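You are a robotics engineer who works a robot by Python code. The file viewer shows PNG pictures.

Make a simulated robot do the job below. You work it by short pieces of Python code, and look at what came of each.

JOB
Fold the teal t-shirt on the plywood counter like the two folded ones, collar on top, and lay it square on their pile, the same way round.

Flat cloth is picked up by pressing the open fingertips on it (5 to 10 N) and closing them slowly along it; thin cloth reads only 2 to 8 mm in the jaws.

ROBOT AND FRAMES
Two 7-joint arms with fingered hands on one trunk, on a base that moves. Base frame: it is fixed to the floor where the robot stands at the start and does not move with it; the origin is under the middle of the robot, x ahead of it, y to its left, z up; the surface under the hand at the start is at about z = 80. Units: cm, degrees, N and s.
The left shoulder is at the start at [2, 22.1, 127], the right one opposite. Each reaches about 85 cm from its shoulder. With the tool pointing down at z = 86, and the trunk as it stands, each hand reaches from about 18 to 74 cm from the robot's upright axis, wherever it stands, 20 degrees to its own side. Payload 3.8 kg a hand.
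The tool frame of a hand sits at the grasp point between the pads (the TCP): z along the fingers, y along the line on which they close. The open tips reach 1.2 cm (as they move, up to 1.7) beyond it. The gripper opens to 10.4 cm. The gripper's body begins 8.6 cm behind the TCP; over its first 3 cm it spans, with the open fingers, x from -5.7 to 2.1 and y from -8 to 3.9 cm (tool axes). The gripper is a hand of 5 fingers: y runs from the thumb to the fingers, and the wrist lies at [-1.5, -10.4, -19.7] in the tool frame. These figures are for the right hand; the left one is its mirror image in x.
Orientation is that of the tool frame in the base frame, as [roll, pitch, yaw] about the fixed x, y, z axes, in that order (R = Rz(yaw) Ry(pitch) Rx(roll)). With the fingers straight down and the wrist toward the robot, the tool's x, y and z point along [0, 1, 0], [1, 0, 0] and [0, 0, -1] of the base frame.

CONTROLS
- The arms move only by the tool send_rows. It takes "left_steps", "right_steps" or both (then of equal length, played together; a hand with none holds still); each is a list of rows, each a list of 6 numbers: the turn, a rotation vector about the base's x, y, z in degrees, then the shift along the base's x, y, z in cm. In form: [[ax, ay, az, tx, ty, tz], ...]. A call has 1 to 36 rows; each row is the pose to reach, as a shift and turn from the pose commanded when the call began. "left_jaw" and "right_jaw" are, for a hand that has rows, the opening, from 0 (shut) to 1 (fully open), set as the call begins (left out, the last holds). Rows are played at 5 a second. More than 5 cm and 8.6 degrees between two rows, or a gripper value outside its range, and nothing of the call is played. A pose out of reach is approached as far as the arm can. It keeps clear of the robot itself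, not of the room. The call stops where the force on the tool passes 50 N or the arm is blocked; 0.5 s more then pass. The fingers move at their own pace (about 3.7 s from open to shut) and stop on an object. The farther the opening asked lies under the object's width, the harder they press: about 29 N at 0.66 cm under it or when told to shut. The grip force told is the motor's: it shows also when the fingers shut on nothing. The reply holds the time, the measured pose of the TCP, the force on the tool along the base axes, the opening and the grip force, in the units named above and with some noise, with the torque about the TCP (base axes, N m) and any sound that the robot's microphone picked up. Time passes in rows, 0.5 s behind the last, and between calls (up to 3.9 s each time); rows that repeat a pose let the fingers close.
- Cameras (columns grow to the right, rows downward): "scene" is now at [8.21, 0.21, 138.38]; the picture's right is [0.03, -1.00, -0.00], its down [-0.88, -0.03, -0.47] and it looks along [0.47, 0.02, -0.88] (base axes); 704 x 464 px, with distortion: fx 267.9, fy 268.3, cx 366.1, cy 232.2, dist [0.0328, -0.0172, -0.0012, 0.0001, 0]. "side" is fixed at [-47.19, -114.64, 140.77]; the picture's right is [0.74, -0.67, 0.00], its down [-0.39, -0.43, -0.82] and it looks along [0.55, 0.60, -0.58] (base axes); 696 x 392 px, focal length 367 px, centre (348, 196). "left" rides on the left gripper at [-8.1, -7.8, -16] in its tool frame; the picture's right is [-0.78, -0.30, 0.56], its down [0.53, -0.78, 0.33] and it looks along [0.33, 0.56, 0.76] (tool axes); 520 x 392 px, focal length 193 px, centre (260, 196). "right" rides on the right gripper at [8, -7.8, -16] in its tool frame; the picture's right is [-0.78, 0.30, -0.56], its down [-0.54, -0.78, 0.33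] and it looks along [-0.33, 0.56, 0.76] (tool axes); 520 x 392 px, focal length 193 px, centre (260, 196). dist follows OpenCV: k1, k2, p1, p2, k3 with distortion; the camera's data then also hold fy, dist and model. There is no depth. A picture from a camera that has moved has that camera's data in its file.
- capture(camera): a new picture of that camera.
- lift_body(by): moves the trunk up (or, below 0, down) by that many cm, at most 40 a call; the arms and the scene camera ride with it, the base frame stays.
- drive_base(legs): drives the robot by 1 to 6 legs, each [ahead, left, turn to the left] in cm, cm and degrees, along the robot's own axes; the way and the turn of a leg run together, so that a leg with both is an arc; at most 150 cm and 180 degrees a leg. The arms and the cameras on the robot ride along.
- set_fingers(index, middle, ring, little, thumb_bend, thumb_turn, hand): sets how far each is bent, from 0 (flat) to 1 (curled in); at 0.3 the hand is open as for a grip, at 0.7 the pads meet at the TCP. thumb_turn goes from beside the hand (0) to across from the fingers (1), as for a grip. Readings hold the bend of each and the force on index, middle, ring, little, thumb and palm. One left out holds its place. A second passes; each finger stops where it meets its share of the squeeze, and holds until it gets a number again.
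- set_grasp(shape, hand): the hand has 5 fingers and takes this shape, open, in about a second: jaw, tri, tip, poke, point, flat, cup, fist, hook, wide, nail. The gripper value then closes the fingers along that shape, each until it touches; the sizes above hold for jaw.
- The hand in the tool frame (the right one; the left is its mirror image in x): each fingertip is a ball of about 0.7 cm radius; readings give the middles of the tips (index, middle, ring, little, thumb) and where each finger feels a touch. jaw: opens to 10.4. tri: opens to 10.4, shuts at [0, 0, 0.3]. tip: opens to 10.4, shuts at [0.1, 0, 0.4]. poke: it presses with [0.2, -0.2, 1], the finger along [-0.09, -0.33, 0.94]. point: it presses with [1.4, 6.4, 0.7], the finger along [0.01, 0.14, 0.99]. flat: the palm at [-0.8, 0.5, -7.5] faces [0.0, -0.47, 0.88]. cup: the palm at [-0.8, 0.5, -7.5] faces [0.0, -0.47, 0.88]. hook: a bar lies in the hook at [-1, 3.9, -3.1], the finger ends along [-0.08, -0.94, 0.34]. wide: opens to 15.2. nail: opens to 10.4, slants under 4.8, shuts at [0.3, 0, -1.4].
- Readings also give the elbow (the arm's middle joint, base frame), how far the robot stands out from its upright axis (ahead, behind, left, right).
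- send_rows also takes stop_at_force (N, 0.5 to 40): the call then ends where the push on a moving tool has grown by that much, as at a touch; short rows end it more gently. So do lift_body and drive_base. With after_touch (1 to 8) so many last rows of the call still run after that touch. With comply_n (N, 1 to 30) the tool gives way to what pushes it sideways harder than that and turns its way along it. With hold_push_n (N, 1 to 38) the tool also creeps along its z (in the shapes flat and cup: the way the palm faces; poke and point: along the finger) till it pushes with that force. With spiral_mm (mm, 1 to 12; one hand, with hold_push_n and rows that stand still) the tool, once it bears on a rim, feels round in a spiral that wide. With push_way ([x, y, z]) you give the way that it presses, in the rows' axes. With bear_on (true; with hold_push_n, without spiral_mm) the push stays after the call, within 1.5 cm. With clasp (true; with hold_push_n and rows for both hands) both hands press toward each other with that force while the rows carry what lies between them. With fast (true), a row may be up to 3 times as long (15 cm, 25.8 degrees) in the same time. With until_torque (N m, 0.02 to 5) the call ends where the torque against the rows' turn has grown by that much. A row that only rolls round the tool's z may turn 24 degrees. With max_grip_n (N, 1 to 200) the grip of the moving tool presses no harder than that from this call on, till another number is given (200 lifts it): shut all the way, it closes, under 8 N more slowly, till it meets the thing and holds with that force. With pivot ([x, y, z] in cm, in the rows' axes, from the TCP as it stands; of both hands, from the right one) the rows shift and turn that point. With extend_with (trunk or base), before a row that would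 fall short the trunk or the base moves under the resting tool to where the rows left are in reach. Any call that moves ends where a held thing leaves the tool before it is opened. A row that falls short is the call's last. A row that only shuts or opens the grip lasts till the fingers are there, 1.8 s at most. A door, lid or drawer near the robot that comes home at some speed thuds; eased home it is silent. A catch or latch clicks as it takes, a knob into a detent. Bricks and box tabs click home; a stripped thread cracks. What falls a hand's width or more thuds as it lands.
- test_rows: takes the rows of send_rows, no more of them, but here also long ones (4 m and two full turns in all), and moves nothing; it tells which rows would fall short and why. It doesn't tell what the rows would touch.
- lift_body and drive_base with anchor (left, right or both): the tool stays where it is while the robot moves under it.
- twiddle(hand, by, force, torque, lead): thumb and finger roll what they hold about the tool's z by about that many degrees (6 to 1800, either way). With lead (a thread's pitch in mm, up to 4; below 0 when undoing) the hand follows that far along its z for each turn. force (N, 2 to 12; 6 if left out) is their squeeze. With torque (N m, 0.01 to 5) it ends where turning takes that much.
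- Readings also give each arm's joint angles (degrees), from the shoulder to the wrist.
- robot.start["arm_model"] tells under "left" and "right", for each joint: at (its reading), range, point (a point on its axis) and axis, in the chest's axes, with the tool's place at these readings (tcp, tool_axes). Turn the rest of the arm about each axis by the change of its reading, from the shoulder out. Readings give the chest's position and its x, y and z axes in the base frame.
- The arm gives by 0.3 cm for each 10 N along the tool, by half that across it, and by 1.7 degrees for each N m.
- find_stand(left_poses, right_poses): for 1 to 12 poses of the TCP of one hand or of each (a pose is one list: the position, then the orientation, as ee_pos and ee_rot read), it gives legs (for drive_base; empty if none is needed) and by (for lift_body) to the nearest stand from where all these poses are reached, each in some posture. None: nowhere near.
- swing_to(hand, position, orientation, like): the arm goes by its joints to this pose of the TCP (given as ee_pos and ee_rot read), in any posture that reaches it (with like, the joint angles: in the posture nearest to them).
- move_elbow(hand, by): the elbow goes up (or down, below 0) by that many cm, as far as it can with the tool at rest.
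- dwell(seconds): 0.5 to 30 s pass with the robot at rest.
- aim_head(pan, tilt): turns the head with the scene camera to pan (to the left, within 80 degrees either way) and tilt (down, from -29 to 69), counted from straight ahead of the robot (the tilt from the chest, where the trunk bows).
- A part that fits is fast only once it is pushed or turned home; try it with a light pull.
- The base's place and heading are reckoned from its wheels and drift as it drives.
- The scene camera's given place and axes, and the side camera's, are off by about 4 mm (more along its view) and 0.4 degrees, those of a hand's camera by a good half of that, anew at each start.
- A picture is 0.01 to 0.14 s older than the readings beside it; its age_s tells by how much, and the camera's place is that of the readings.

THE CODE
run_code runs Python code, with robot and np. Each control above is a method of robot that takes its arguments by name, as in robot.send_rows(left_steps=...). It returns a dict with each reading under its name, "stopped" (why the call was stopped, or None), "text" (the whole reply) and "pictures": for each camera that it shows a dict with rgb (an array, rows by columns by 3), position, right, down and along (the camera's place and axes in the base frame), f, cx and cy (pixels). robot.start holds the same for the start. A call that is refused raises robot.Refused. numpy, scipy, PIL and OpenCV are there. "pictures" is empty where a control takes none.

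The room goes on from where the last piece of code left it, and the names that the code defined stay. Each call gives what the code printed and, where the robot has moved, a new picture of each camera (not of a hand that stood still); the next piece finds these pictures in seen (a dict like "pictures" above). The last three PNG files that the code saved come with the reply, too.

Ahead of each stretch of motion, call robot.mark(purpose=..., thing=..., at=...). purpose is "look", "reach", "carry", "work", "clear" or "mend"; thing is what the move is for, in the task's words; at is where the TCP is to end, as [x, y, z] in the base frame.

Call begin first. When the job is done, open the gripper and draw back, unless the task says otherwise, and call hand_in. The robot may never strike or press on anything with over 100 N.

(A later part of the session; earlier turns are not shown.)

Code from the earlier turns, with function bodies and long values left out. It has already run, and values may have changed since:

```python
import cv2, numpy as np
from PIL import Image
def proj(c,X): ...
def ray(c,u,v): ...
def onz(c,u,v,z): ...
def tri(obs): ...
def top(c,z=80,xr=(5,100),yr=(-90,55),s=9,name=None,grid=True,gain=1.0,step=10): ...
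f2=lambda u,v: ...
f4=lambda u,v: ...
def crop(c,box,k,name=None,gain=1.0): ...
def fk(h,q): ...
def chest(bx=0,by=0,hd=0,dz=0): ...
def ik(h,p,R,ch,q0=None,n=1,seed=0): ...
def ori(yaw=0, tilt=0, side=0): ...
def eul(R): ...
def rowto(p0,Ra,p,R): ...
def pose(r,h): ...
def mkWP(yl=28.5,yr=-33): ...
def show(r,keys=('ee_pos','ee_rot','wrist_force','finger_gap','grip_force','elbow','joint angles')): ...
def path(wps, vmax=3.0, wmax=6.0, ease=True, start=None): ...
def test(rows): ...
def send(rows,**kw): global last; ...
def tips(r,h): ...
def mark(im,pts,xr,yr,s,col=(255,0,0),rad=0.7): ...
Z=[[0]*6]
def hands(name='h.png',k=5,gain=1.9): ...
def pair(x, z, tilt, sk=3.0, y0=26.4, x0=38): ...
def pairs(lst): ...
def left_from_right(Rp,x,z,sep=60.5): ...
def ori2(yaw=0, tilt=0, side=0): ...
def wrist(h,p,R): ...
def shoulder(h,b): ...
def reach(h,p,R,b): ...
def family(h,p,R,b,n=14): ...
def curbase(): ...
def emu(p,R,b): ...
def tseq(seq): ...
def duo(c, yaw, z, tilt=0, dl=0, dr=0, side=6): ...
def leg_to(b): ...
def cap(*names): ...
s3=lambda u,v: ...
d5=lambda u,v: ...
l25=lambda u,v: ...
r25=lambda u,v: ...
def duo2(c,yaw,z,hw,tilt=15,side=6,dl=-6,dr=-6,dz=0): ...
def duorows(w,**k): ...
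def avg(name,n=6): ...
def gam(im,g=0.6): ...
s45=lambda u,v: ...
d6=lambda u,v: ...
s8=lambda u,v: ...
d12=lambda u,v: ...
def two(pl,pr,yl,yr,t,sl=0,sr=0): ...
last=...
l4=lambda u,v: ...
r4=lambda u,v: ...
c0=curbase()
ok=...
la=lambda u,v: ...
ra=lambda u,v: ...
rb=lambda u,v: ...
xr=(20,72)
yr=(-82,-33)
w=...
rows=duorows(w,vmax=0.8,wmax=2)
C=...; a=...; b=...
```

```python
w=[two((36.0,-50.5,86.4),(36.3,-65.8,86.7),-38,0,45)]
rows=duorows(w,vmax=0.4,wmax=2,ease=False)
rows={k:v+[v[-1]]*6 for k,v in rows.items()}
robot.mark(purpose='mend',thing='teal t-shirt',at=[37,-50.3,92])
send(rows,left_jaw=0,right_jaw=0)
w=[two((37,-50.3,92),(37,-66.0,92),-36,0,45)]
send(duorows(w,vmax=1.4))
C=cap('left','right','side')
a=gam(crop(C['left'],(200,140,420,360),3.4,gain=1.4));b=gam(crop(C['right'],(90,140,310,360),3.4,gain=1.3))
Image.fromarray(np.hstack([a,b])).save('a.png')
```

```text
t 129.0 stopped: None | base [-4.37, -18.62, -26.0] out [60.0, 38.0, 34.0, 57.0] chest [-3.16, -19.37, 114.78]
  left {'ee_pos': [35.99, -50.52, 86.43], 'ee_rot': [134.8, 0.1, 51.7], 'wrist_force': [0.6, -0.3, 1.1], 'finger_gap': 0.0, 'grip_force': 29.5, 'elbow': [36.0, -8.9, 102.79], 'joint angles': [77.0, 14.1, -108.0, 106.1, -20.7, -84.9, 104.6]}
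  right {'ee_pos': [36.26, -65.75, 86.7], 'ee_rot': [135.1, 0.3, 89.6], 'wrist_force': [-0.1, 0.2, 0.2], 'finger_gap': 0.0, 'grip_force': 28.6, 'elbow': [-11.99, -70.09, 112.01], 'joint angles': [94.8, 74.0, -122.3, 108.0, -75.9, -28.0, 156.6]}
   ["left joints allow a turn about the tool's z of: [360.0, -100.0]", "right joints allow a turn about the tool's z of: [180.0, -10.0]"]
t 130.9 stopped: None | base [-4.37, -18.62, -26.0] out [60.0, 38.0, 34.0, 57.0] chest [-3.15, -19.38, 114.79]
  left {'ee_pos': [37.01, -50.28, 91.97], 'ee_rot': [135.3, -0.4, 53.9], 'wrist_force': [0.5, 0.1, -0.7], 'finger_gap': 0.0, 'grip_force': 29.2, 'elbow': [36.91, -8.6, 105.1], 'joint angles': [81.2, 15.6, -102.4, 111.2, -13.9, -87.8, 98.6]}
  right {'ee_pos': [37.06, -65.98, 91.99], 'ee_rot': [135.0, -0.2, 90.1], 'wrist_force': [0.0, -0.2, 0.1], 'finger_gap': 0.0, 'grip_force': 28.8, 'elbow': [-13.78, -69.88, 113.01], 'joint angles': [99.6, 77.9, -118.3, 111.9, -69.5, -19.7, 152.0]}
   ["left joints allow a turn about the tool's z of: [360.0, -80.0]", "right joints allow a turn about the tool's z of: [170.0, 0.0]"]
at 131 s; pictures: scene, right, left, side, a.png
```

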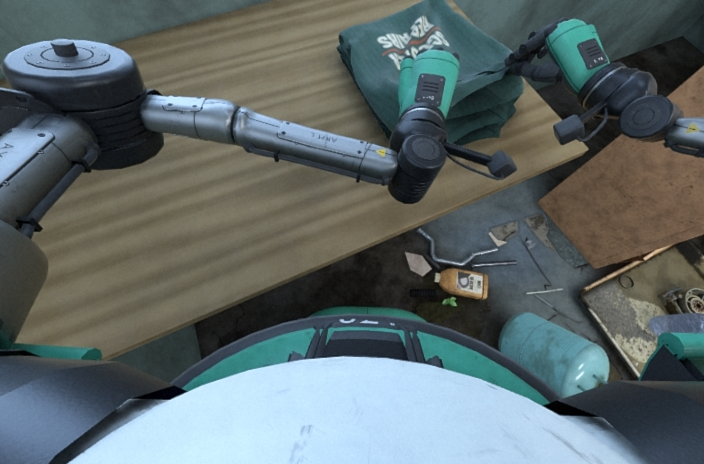

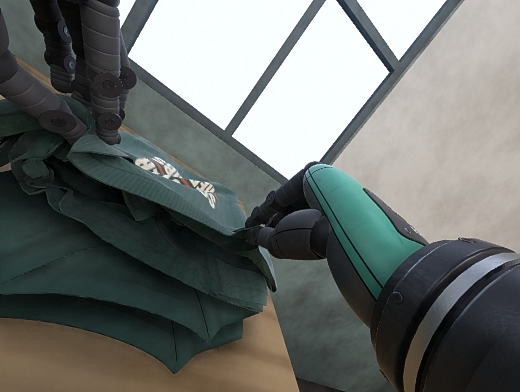

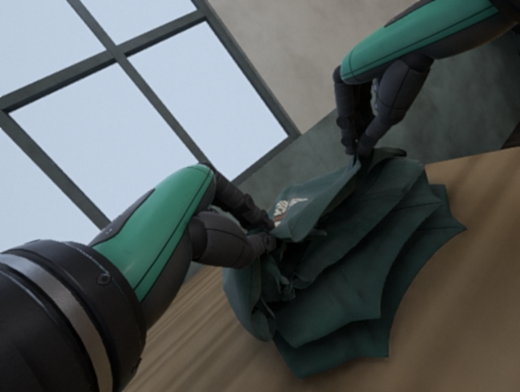

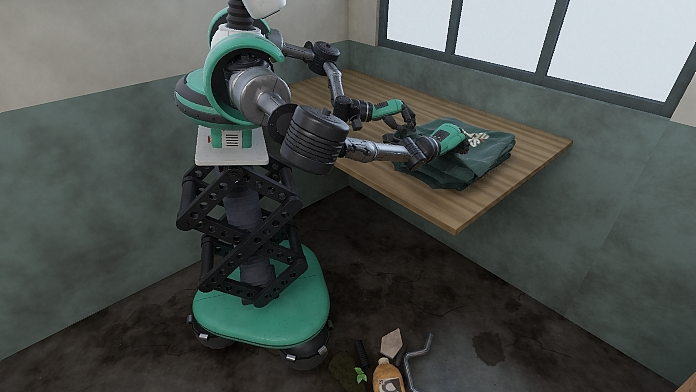

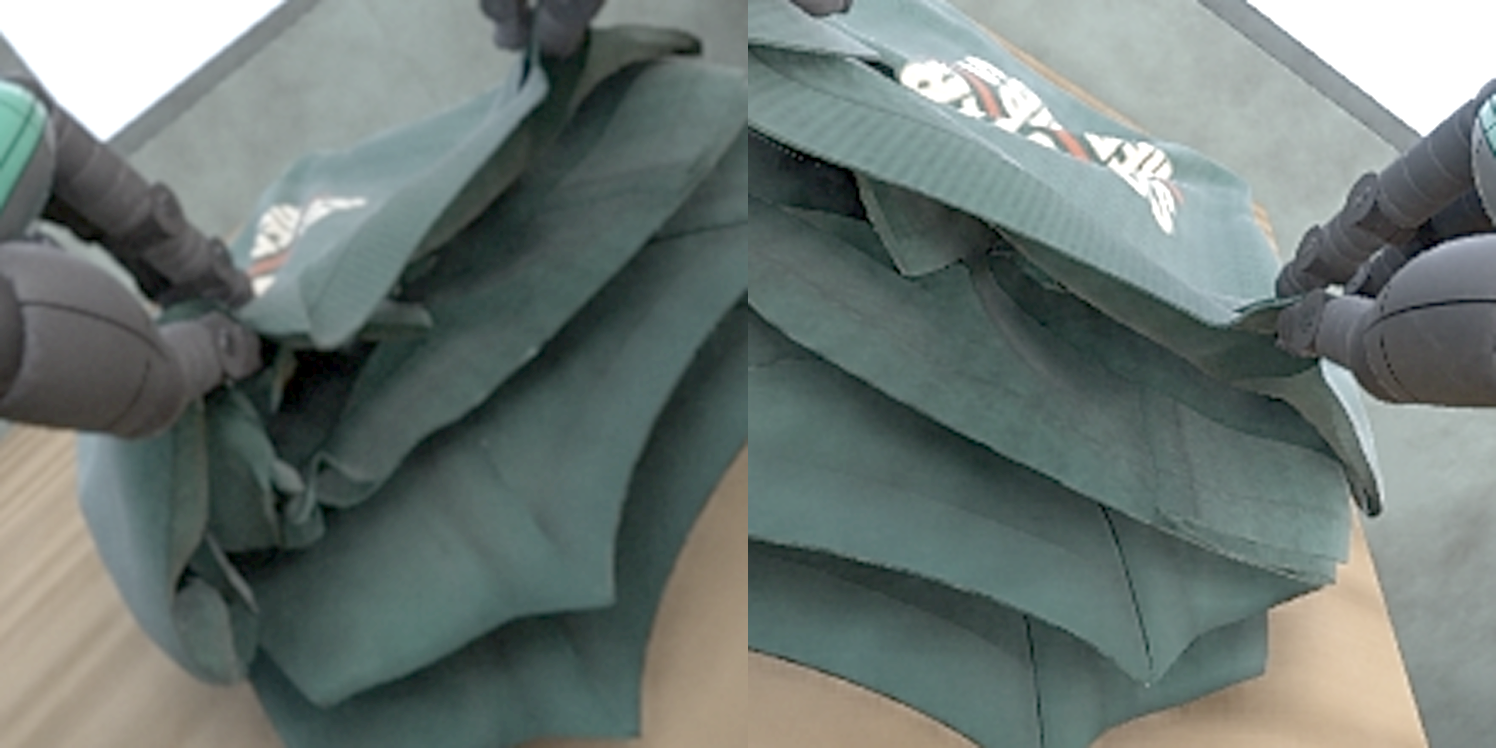

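```python
Image.fromarray(gam(crop(C['right'],(0,70,200,250),6,gain=1.6),0.55)).save('a.png')
Image.fromarray(gam(crop(C['left'],(210,200,350,360),6.5,gain=1.7),0.55)).save('b.png')
```

```text
at 131 s; pictures: a.png, b.png
```

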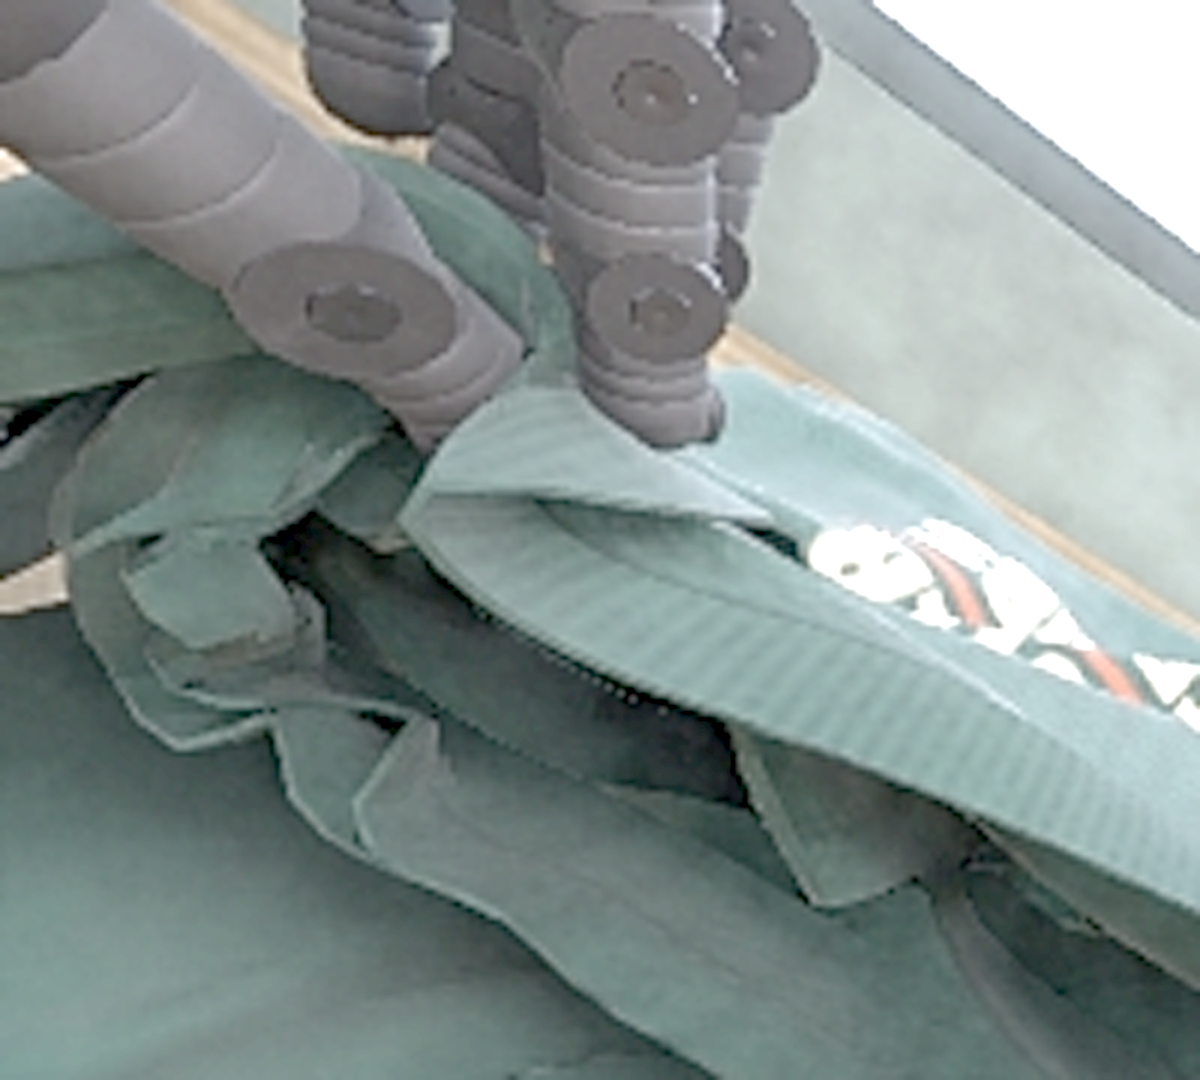

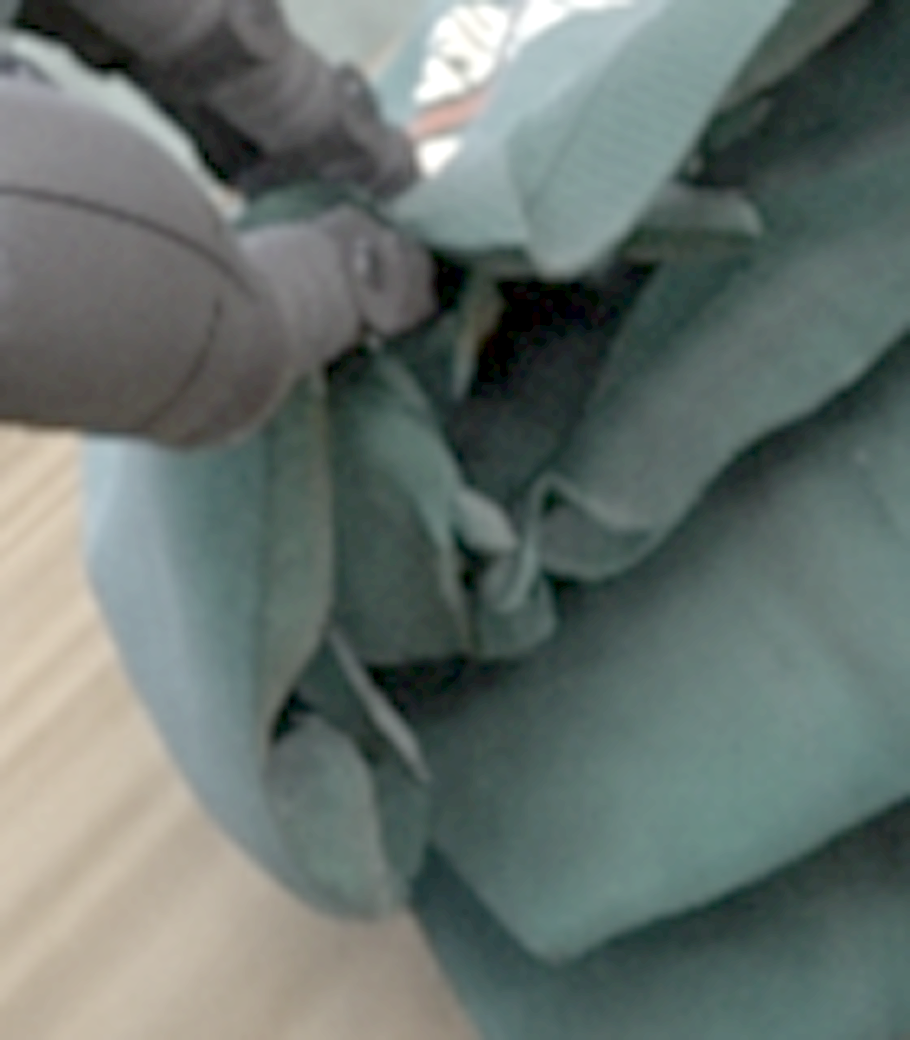

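```python
pl,Rl=pose(last,'left')
d=0.6*Rl[:,1]
rows={'left_steps':[[0,0,0]+(d*k).round(3).tolist() for k in (0.3,0.6,0.9,1,1,1,1)]}
robot.mark(purpose='mend',thing='teal t-shirt',at=(pl+d).round(1).tolist())
send(rows,left_jaw=0.2)
C=cap('left','right','side')
Image.fromarray(gam(crop(C['right'],(0,70,200,250),6,gain=1.6),0.55)).save('a.png')
Image.fromarray(gam(crop(C['left'],(210,170,380,360),5.5,gain=1.7),0.55)).save('b.png')
```

```text
t 132.4 stopped: None | base [-4.38, -18.62, -26.0] out [60.0, 38.0, 34.0, 57.0] chest [-3.16, -19.38, 114.79]
  left {'ee_pos': [37.36, -50.49, 92.39], 'ee_rot': [135.3, -0.4, 53.9], 'wrist_force': [0.0, 0.0, -0.1], 'finger_gap': 2.2, 'grip_force': 0.0, 'elbow': [37.01, -8.6, 105.22], 'joint angles': [81.5, 15.7, -101.8, 110.9, -13.4, -87.3, 98.2]}
  right {'ee_pos': [37.07, -66.0, 92.04], 'ee_rot': [135.0, -0.1, 90.1], 'wrist_force': [0.1, -0.2, 0.1], 'finger_gap': 0.0, 'grip_force': 29.3, 'elbow': [-13.78, -69.88, 113.01], 'joint angles': [99.6, 77.9, -118.3, 111.9, -69.5, -19.6, 152.1]}
   ["left joints allow a turn about the tool's z of: [360.0, -80.0]"]
at 132 s; pictures: scene, left, side, a.png, b.png
```

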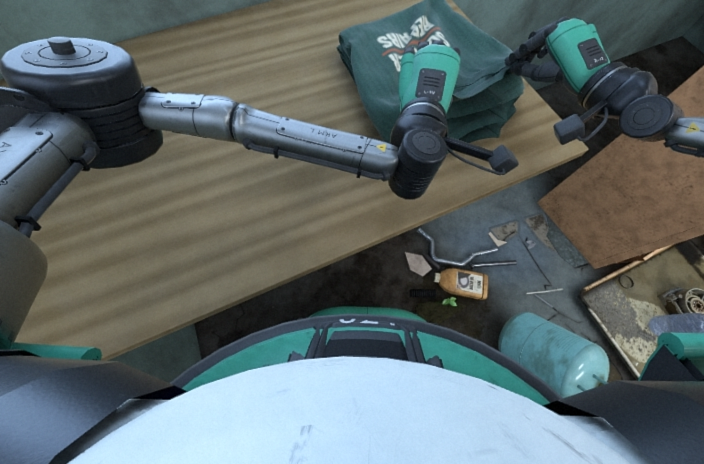

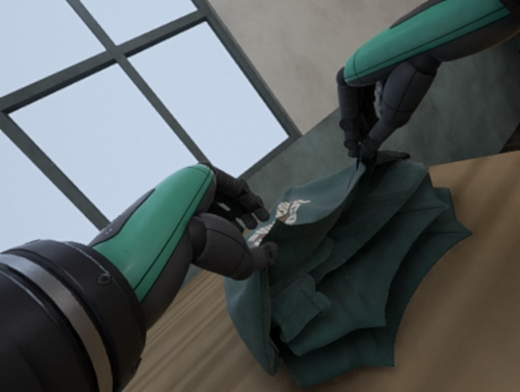

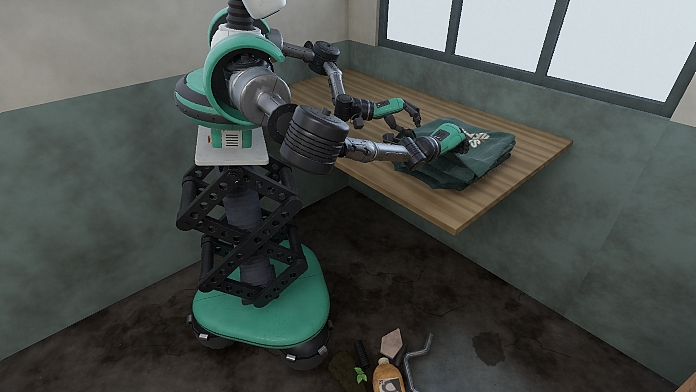

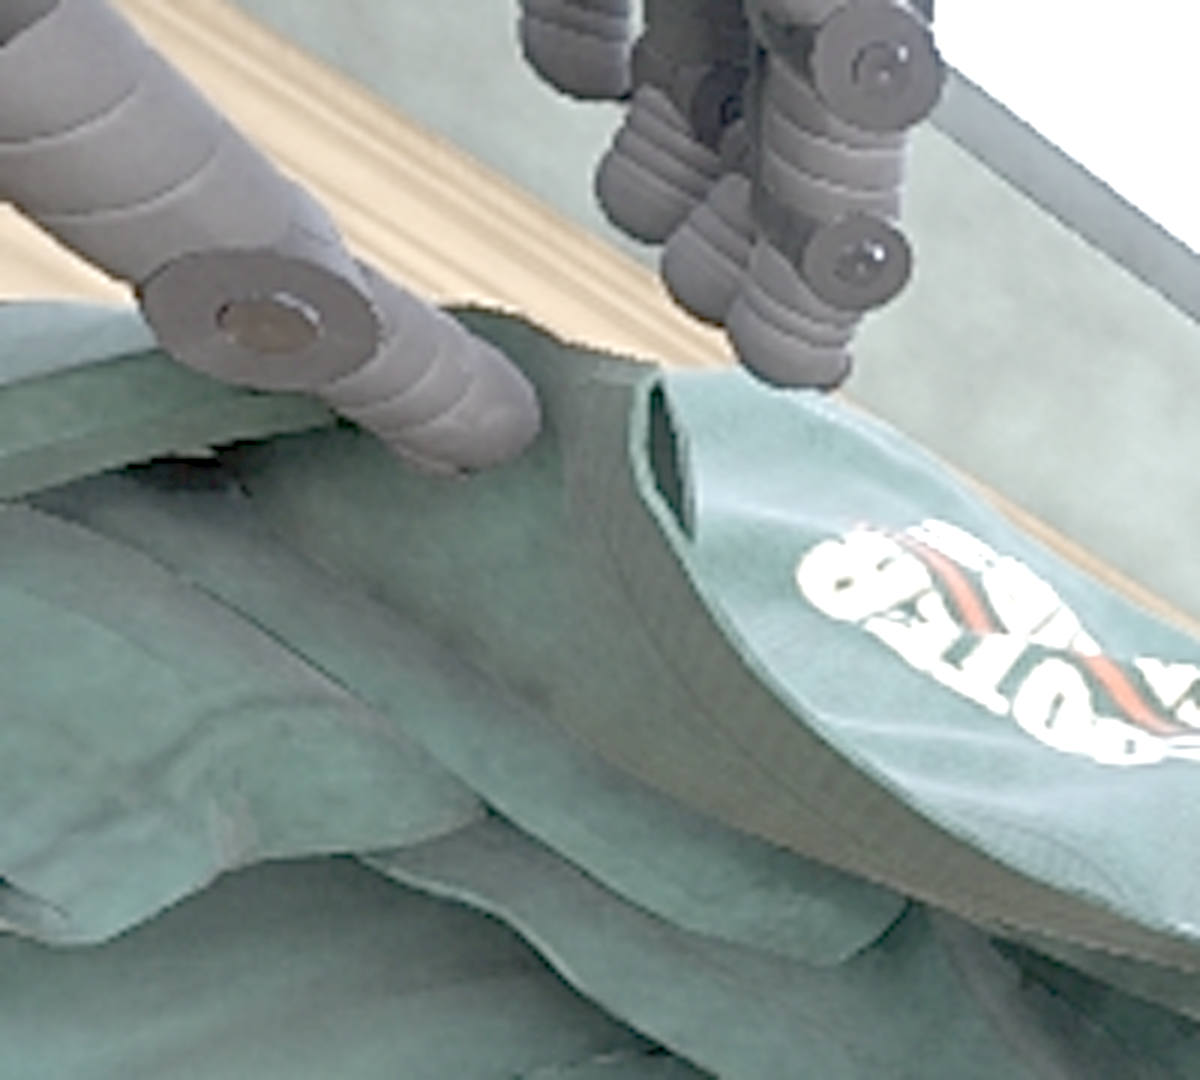

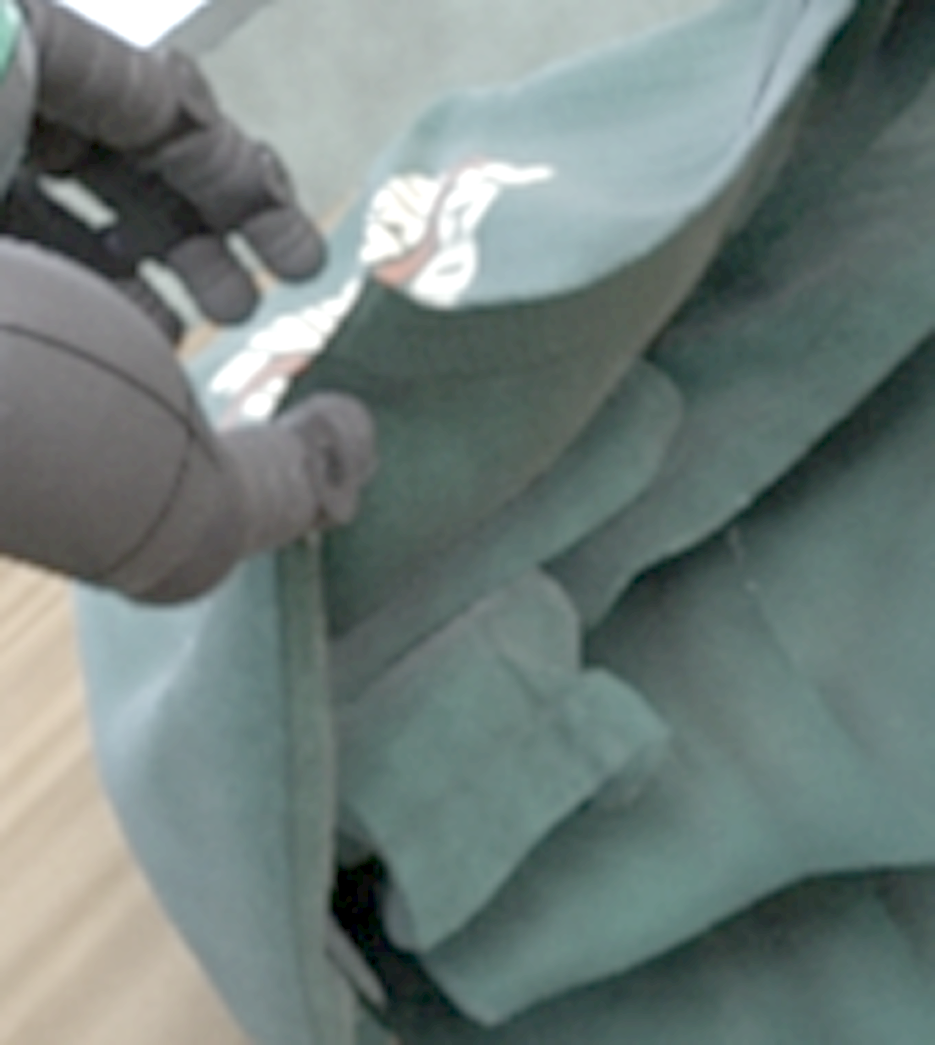

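```python
C=cap('left','right')
Image.fromarray(gam(crop(C['right'],(0,70,200,250),6,gain=1.6),0.55)).save('a.png')
Image.fromarray(gam(crop(C['left'],(210,170,380,360),5.5,gain=1.7),0.55)).save('b.png')
lb=lambda u,v:(C['left'],210+u/5.5-.41,170+v/5.5-.41)
r6=lambda u,v:(C['right'],u/6-.42,70+v/6-.42)
print('tip',tri([lb(372,278),r6(655,373)]))
print('junction',tri([lb(328,345),r6(562,343)]))
print('shoulder',tri([lb(278,410),r6(470,308)]))
print('sleeve tip',tri([lb(672,375),r6(835,965)]))
print('hem corner',tri([lb(425,950),r6(70,945)]))
print(tips(last,'left').round(1))
```

```text
tip (array([ 35.97, -51.98,  92.94]), [0.16, 0.16])
junction (array([ 36.64, -50.79,  92.42]), [0.19, 0.19])
shoulder (array([ 37.41, -49.5 ,  91.93]), [0.2, 0.2])
sleeve tip (array([ 38.95, -56.9 ,  85.41]), [0.07, 0.07])
hem corner (array([ 46.34, -44.49,  74.08]), [0.47, 0.47])
[[ 38.2 -51.8  93.4]
 [ 39.4 -50.5  93.4]
 [ 40.1 -49.   93.6]
 [ 40.3 -47.3  94.6]
 [ 36.4 -49.7  90.8]]
at 133 s; pictures: a.png, b.png
```

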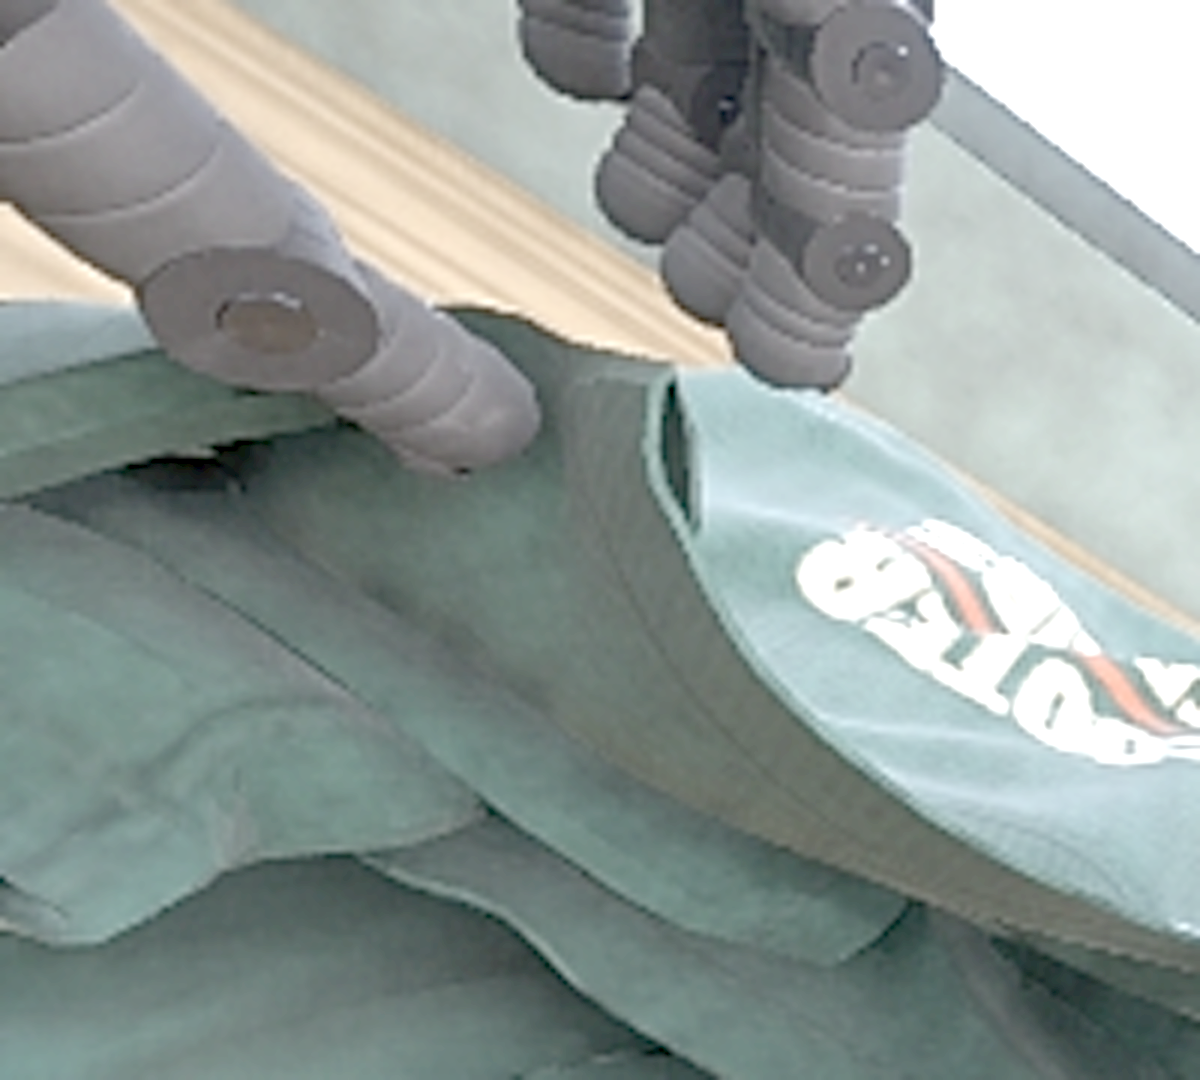

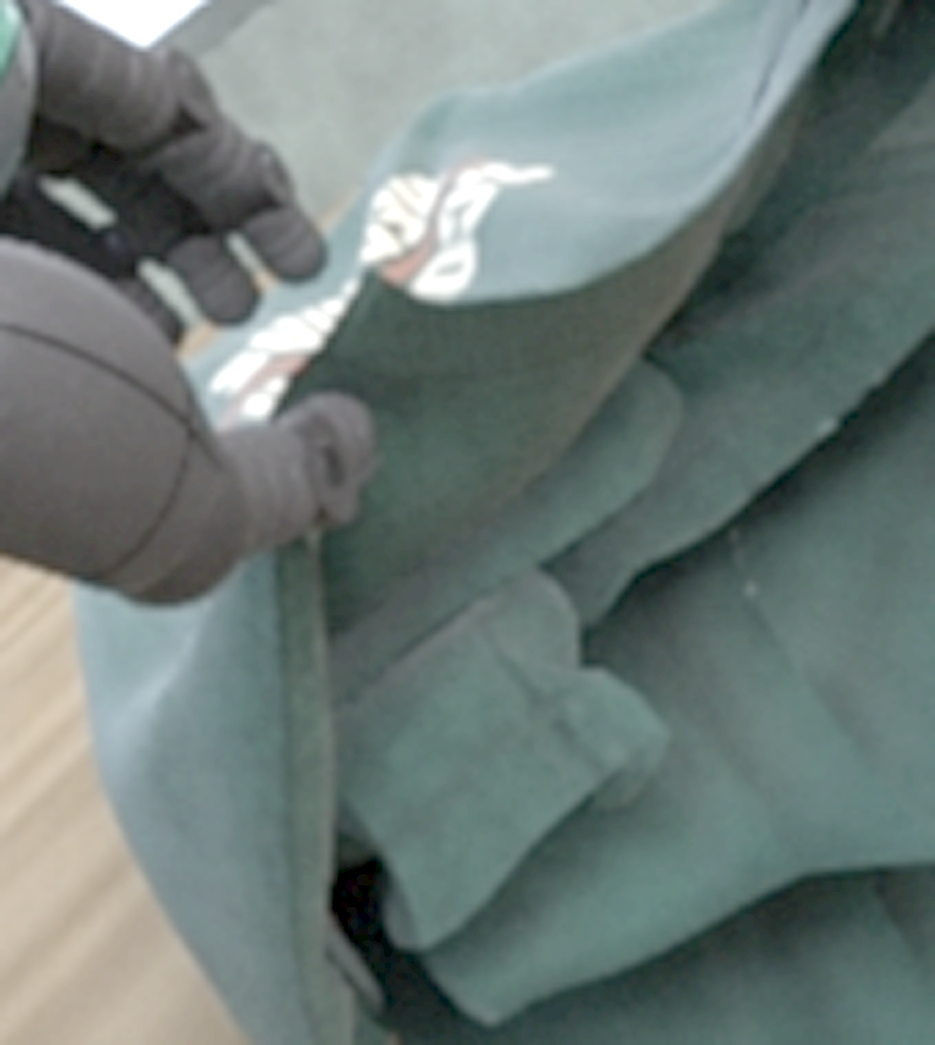

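```python
d=np.array([0.35,-0.65,-1.45])
robot.mark(purpose='mend',thing='teal t-shirt',at=(pose(last,'left')[0]+d).round(1).tolist())
send({'left_steps':[[0,0,0]+(d*k).round(3).tolist() for k in (0.4,0.8,1)]})
send({'left_steps':Z*5},left_jaw=0)
C=cap('left','right')
Image.fromarray(gam(crop(C['right'],(0,70,200,250),6,gain=1.6),0.55)).save('a.png')
Image.fromarray(gam(crop(C['left'],(210,170,380,360),5.5,gain=1.7),0.55)).save('b.png')
```

```text
t 134.1 stopped: None | base [-4.38, -18.62, -26.0] out [60.0, 38.0, 34.0, 57.0] chest [-3.16, -19.37, 114.79]
  left {'ee_pos': [37.7, -51.18, 90.89], 'ee_rot': [135.3, -0.4, 53.9], 'wrist_force': [0.2, 0.1, -0.3], 'finger_gap': 2.2, 'grip_force': 0.1, 'elbow': [36.6, -9.12, 104.49], 'joint angles': [80.0, 14.6, -102.5, 107.7, -14.9, -85.8, 99.2]}
  right {'ee_pos': [37.07, -65.99, 92.04], 'ee_rot': [135.0, -0.1, 90.1], 'wrist_force': [0.2, -0.4, 0.0], 'finger_gap': 0.0, 'grip_force': 29.5, 'elbow': [-13.78, -69.88, 113.01], 'joint angles': [99.6, 77.9, -118.3, 111.9, -69.5, -19.6, 152.1]}
   ["left joints allow a turn about the tool's z of: [360.0, -80.0]"]
t 136.6 stopped: None | base [-4.37, -18.62, -26.0] out [60.0, 38.0, 34.0, 57.0] chest [-3.16, -19.38, 114.79]
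  left {'ee_pos': [37.69, -51.19, 90.9], 'ee_rot': [135.3, -0.4, 53.9], 'wrist_force': [0.2, 0.1, -0.1], 'finger_gap': 0.0, 'grip_force': 29.0, 'elbow': [36.6, -9.12, 104.49], 'joint angles': [80.0, 14.5, -102.4, 107.8, -14.8, -85.8, 99.2]}
  right {'ee_pos': [37.07, -66.0, 92.03], 'ee_rot': [135.0, -0.1, 90.1], 'wrist_force': [0.0, -0.2, 0.1], 'finger_gap': 0.0, 'grip_force': 28.8, 'elbow': [-13.78, -69.88, 113.01], 'joint angles': [99.6, 77.9, -118.3, 111.9, -69.5, -19.6, 152.1]}
   ["left joints allow a turn about the tool's z of: [360.0, -80.0]"]
at 137 s; pictures: scene, left, side, a.png, b.png
```

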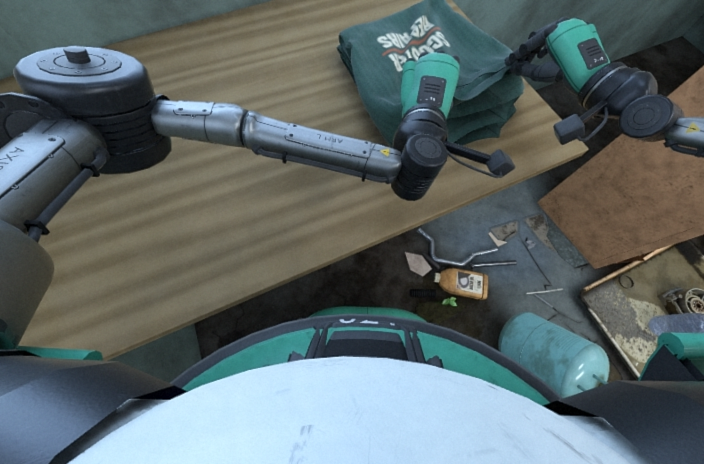

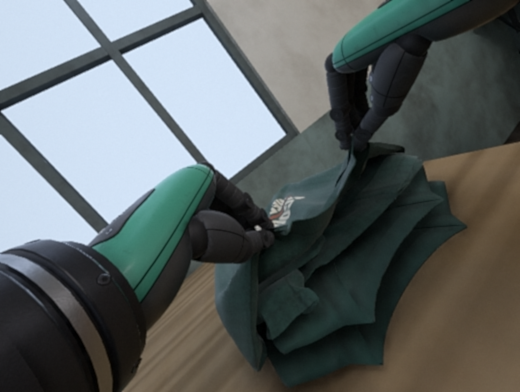

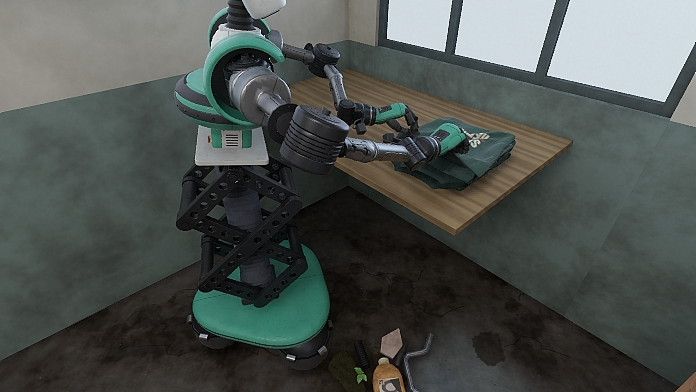

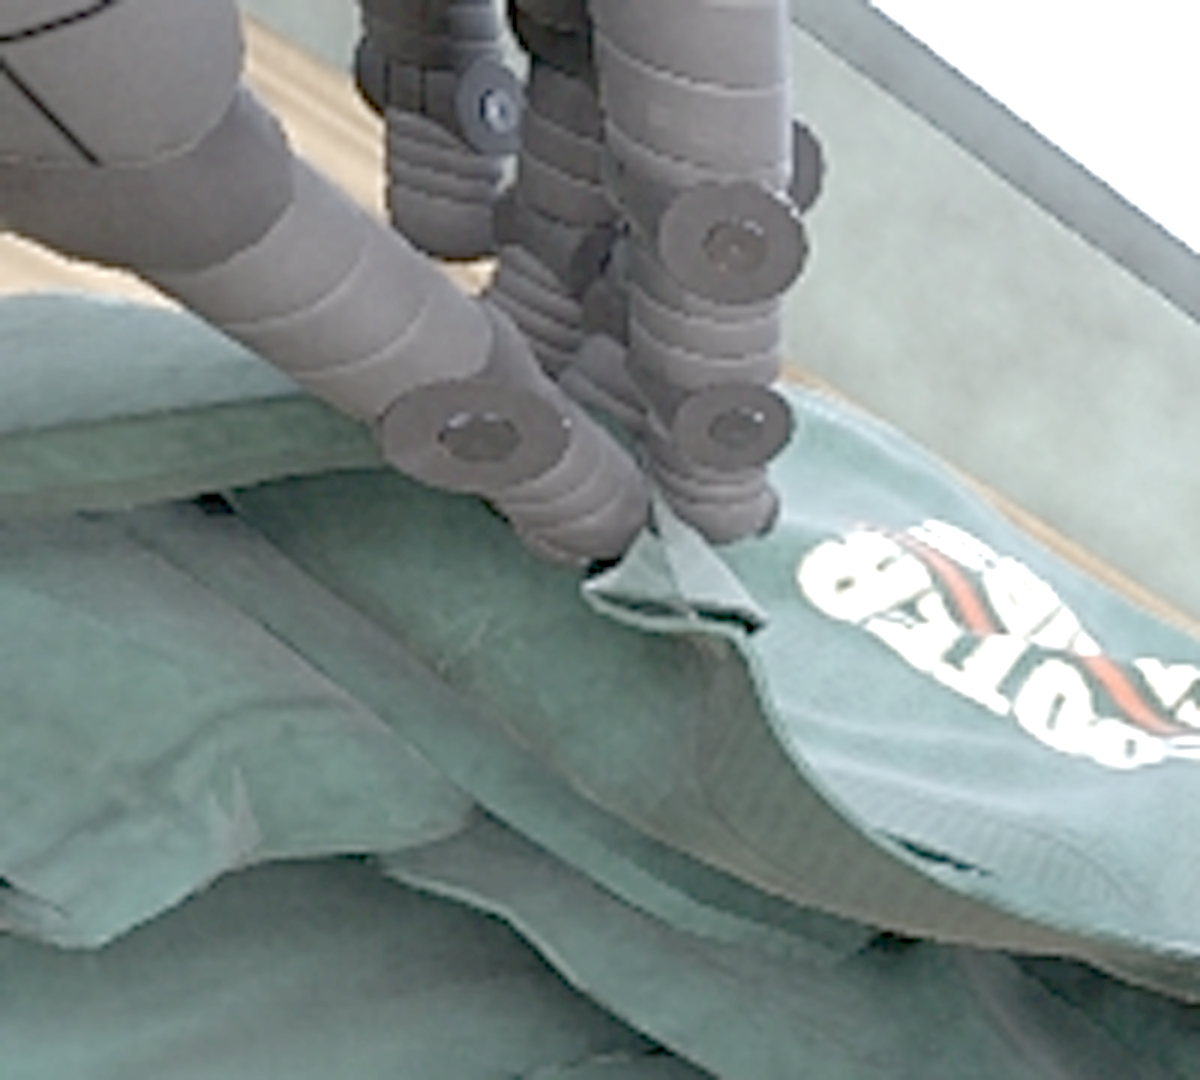

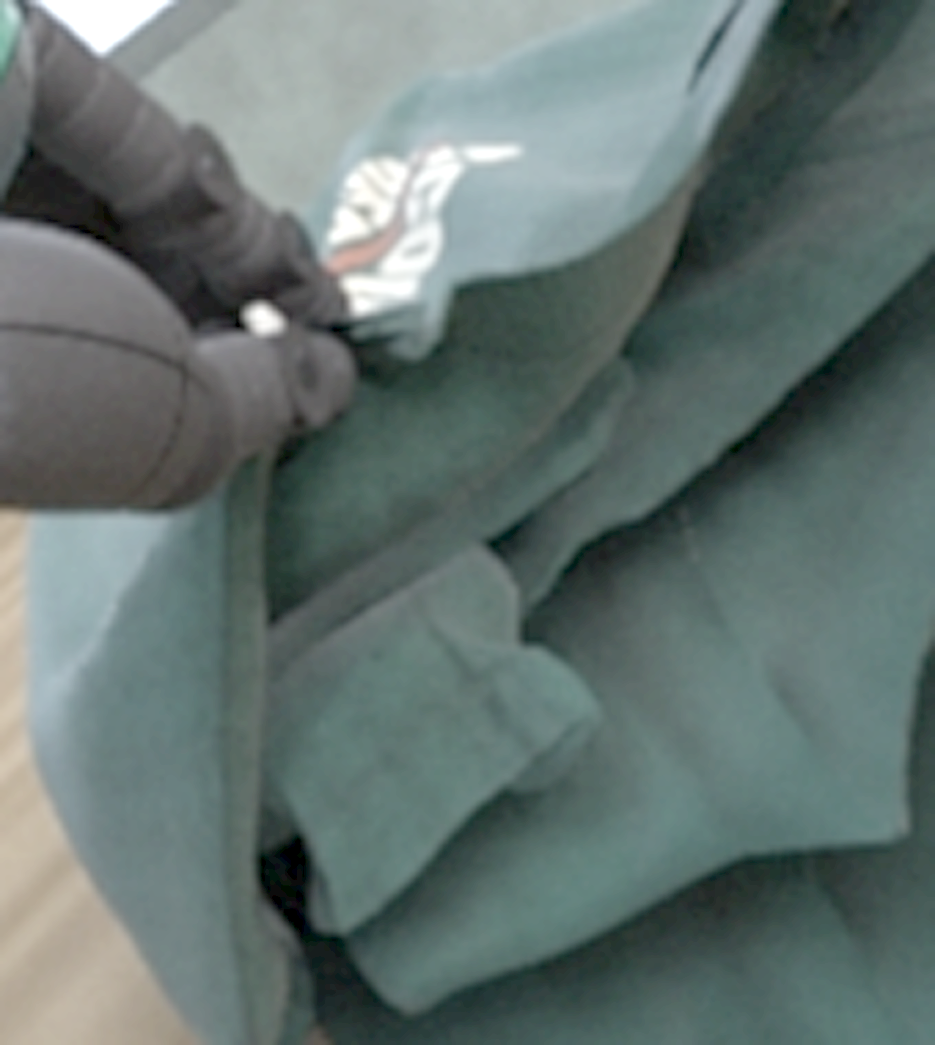

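```python
w=[two((42,-50.8,99),(42,-66.1,99.5),-32,0,45),two((49,-50.5,107.5),(49,-66,107.5),-28,0,42)]
rows=duorows(w,vmax=1.7)
if test(rows):
    robot.mark(purpose='mend',thing='teal t-shirt',at=[49,-50.5,107.5])
    send(rows)
    C=cap('scene','side','left','right')
    Image.fromarray(gam(crop(C['scene'],(320,0,560,180),5,gain=1.5))).save('a.png')
    Image.fromarray(gam(crop(C['side'],(370,60,540,200),7,gain=1.5))).save('c.png')
```

```text
14 rows: every row is in reach
t 139.8 stopped: None | base [-4.38, -18.62, -26.0] out [71.0, 38.0, 35.0, 52.0] chest [-3.21, -19.33, 115.02]
  left {'ee_pos': [49.02, -50.45, 107.52], 'ee_rot': [137.9, 0.2, 62.5], 'wrist_force': [0.1, 0.2, -0.5], 'finger_gap': 0.0, 'grip_force': 28.9, 'elbow': [38.61, -7.41, 112.4], 'joint angles': [93.5, 19.4, -84.0, 102.1, 8.3, -82.0, 83.3]}
  right {'ee_pos': [48.97, -65.99, 107.46], 'ee_rot': [137.9, -0.1, 90.2], 'wrist_force': [0.3, -0.1, -0.2], 'finger_gap': 0.0, 'grip_force': 29.5, 'elbow': [-3.91, -68.4, 123.22], 'joint angles': [131.5, 53.9, -132.5, 96.2, -19.7, -8.0, 129.1]}
   ["left joints allow a turn about the tool's z of: [230.0, -60.0]", "right joints allow a turn about the tool's z of: [190.0, -360.0]"]
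at 140 s; pictures: scene, right, left, side, a.png, c.png
```

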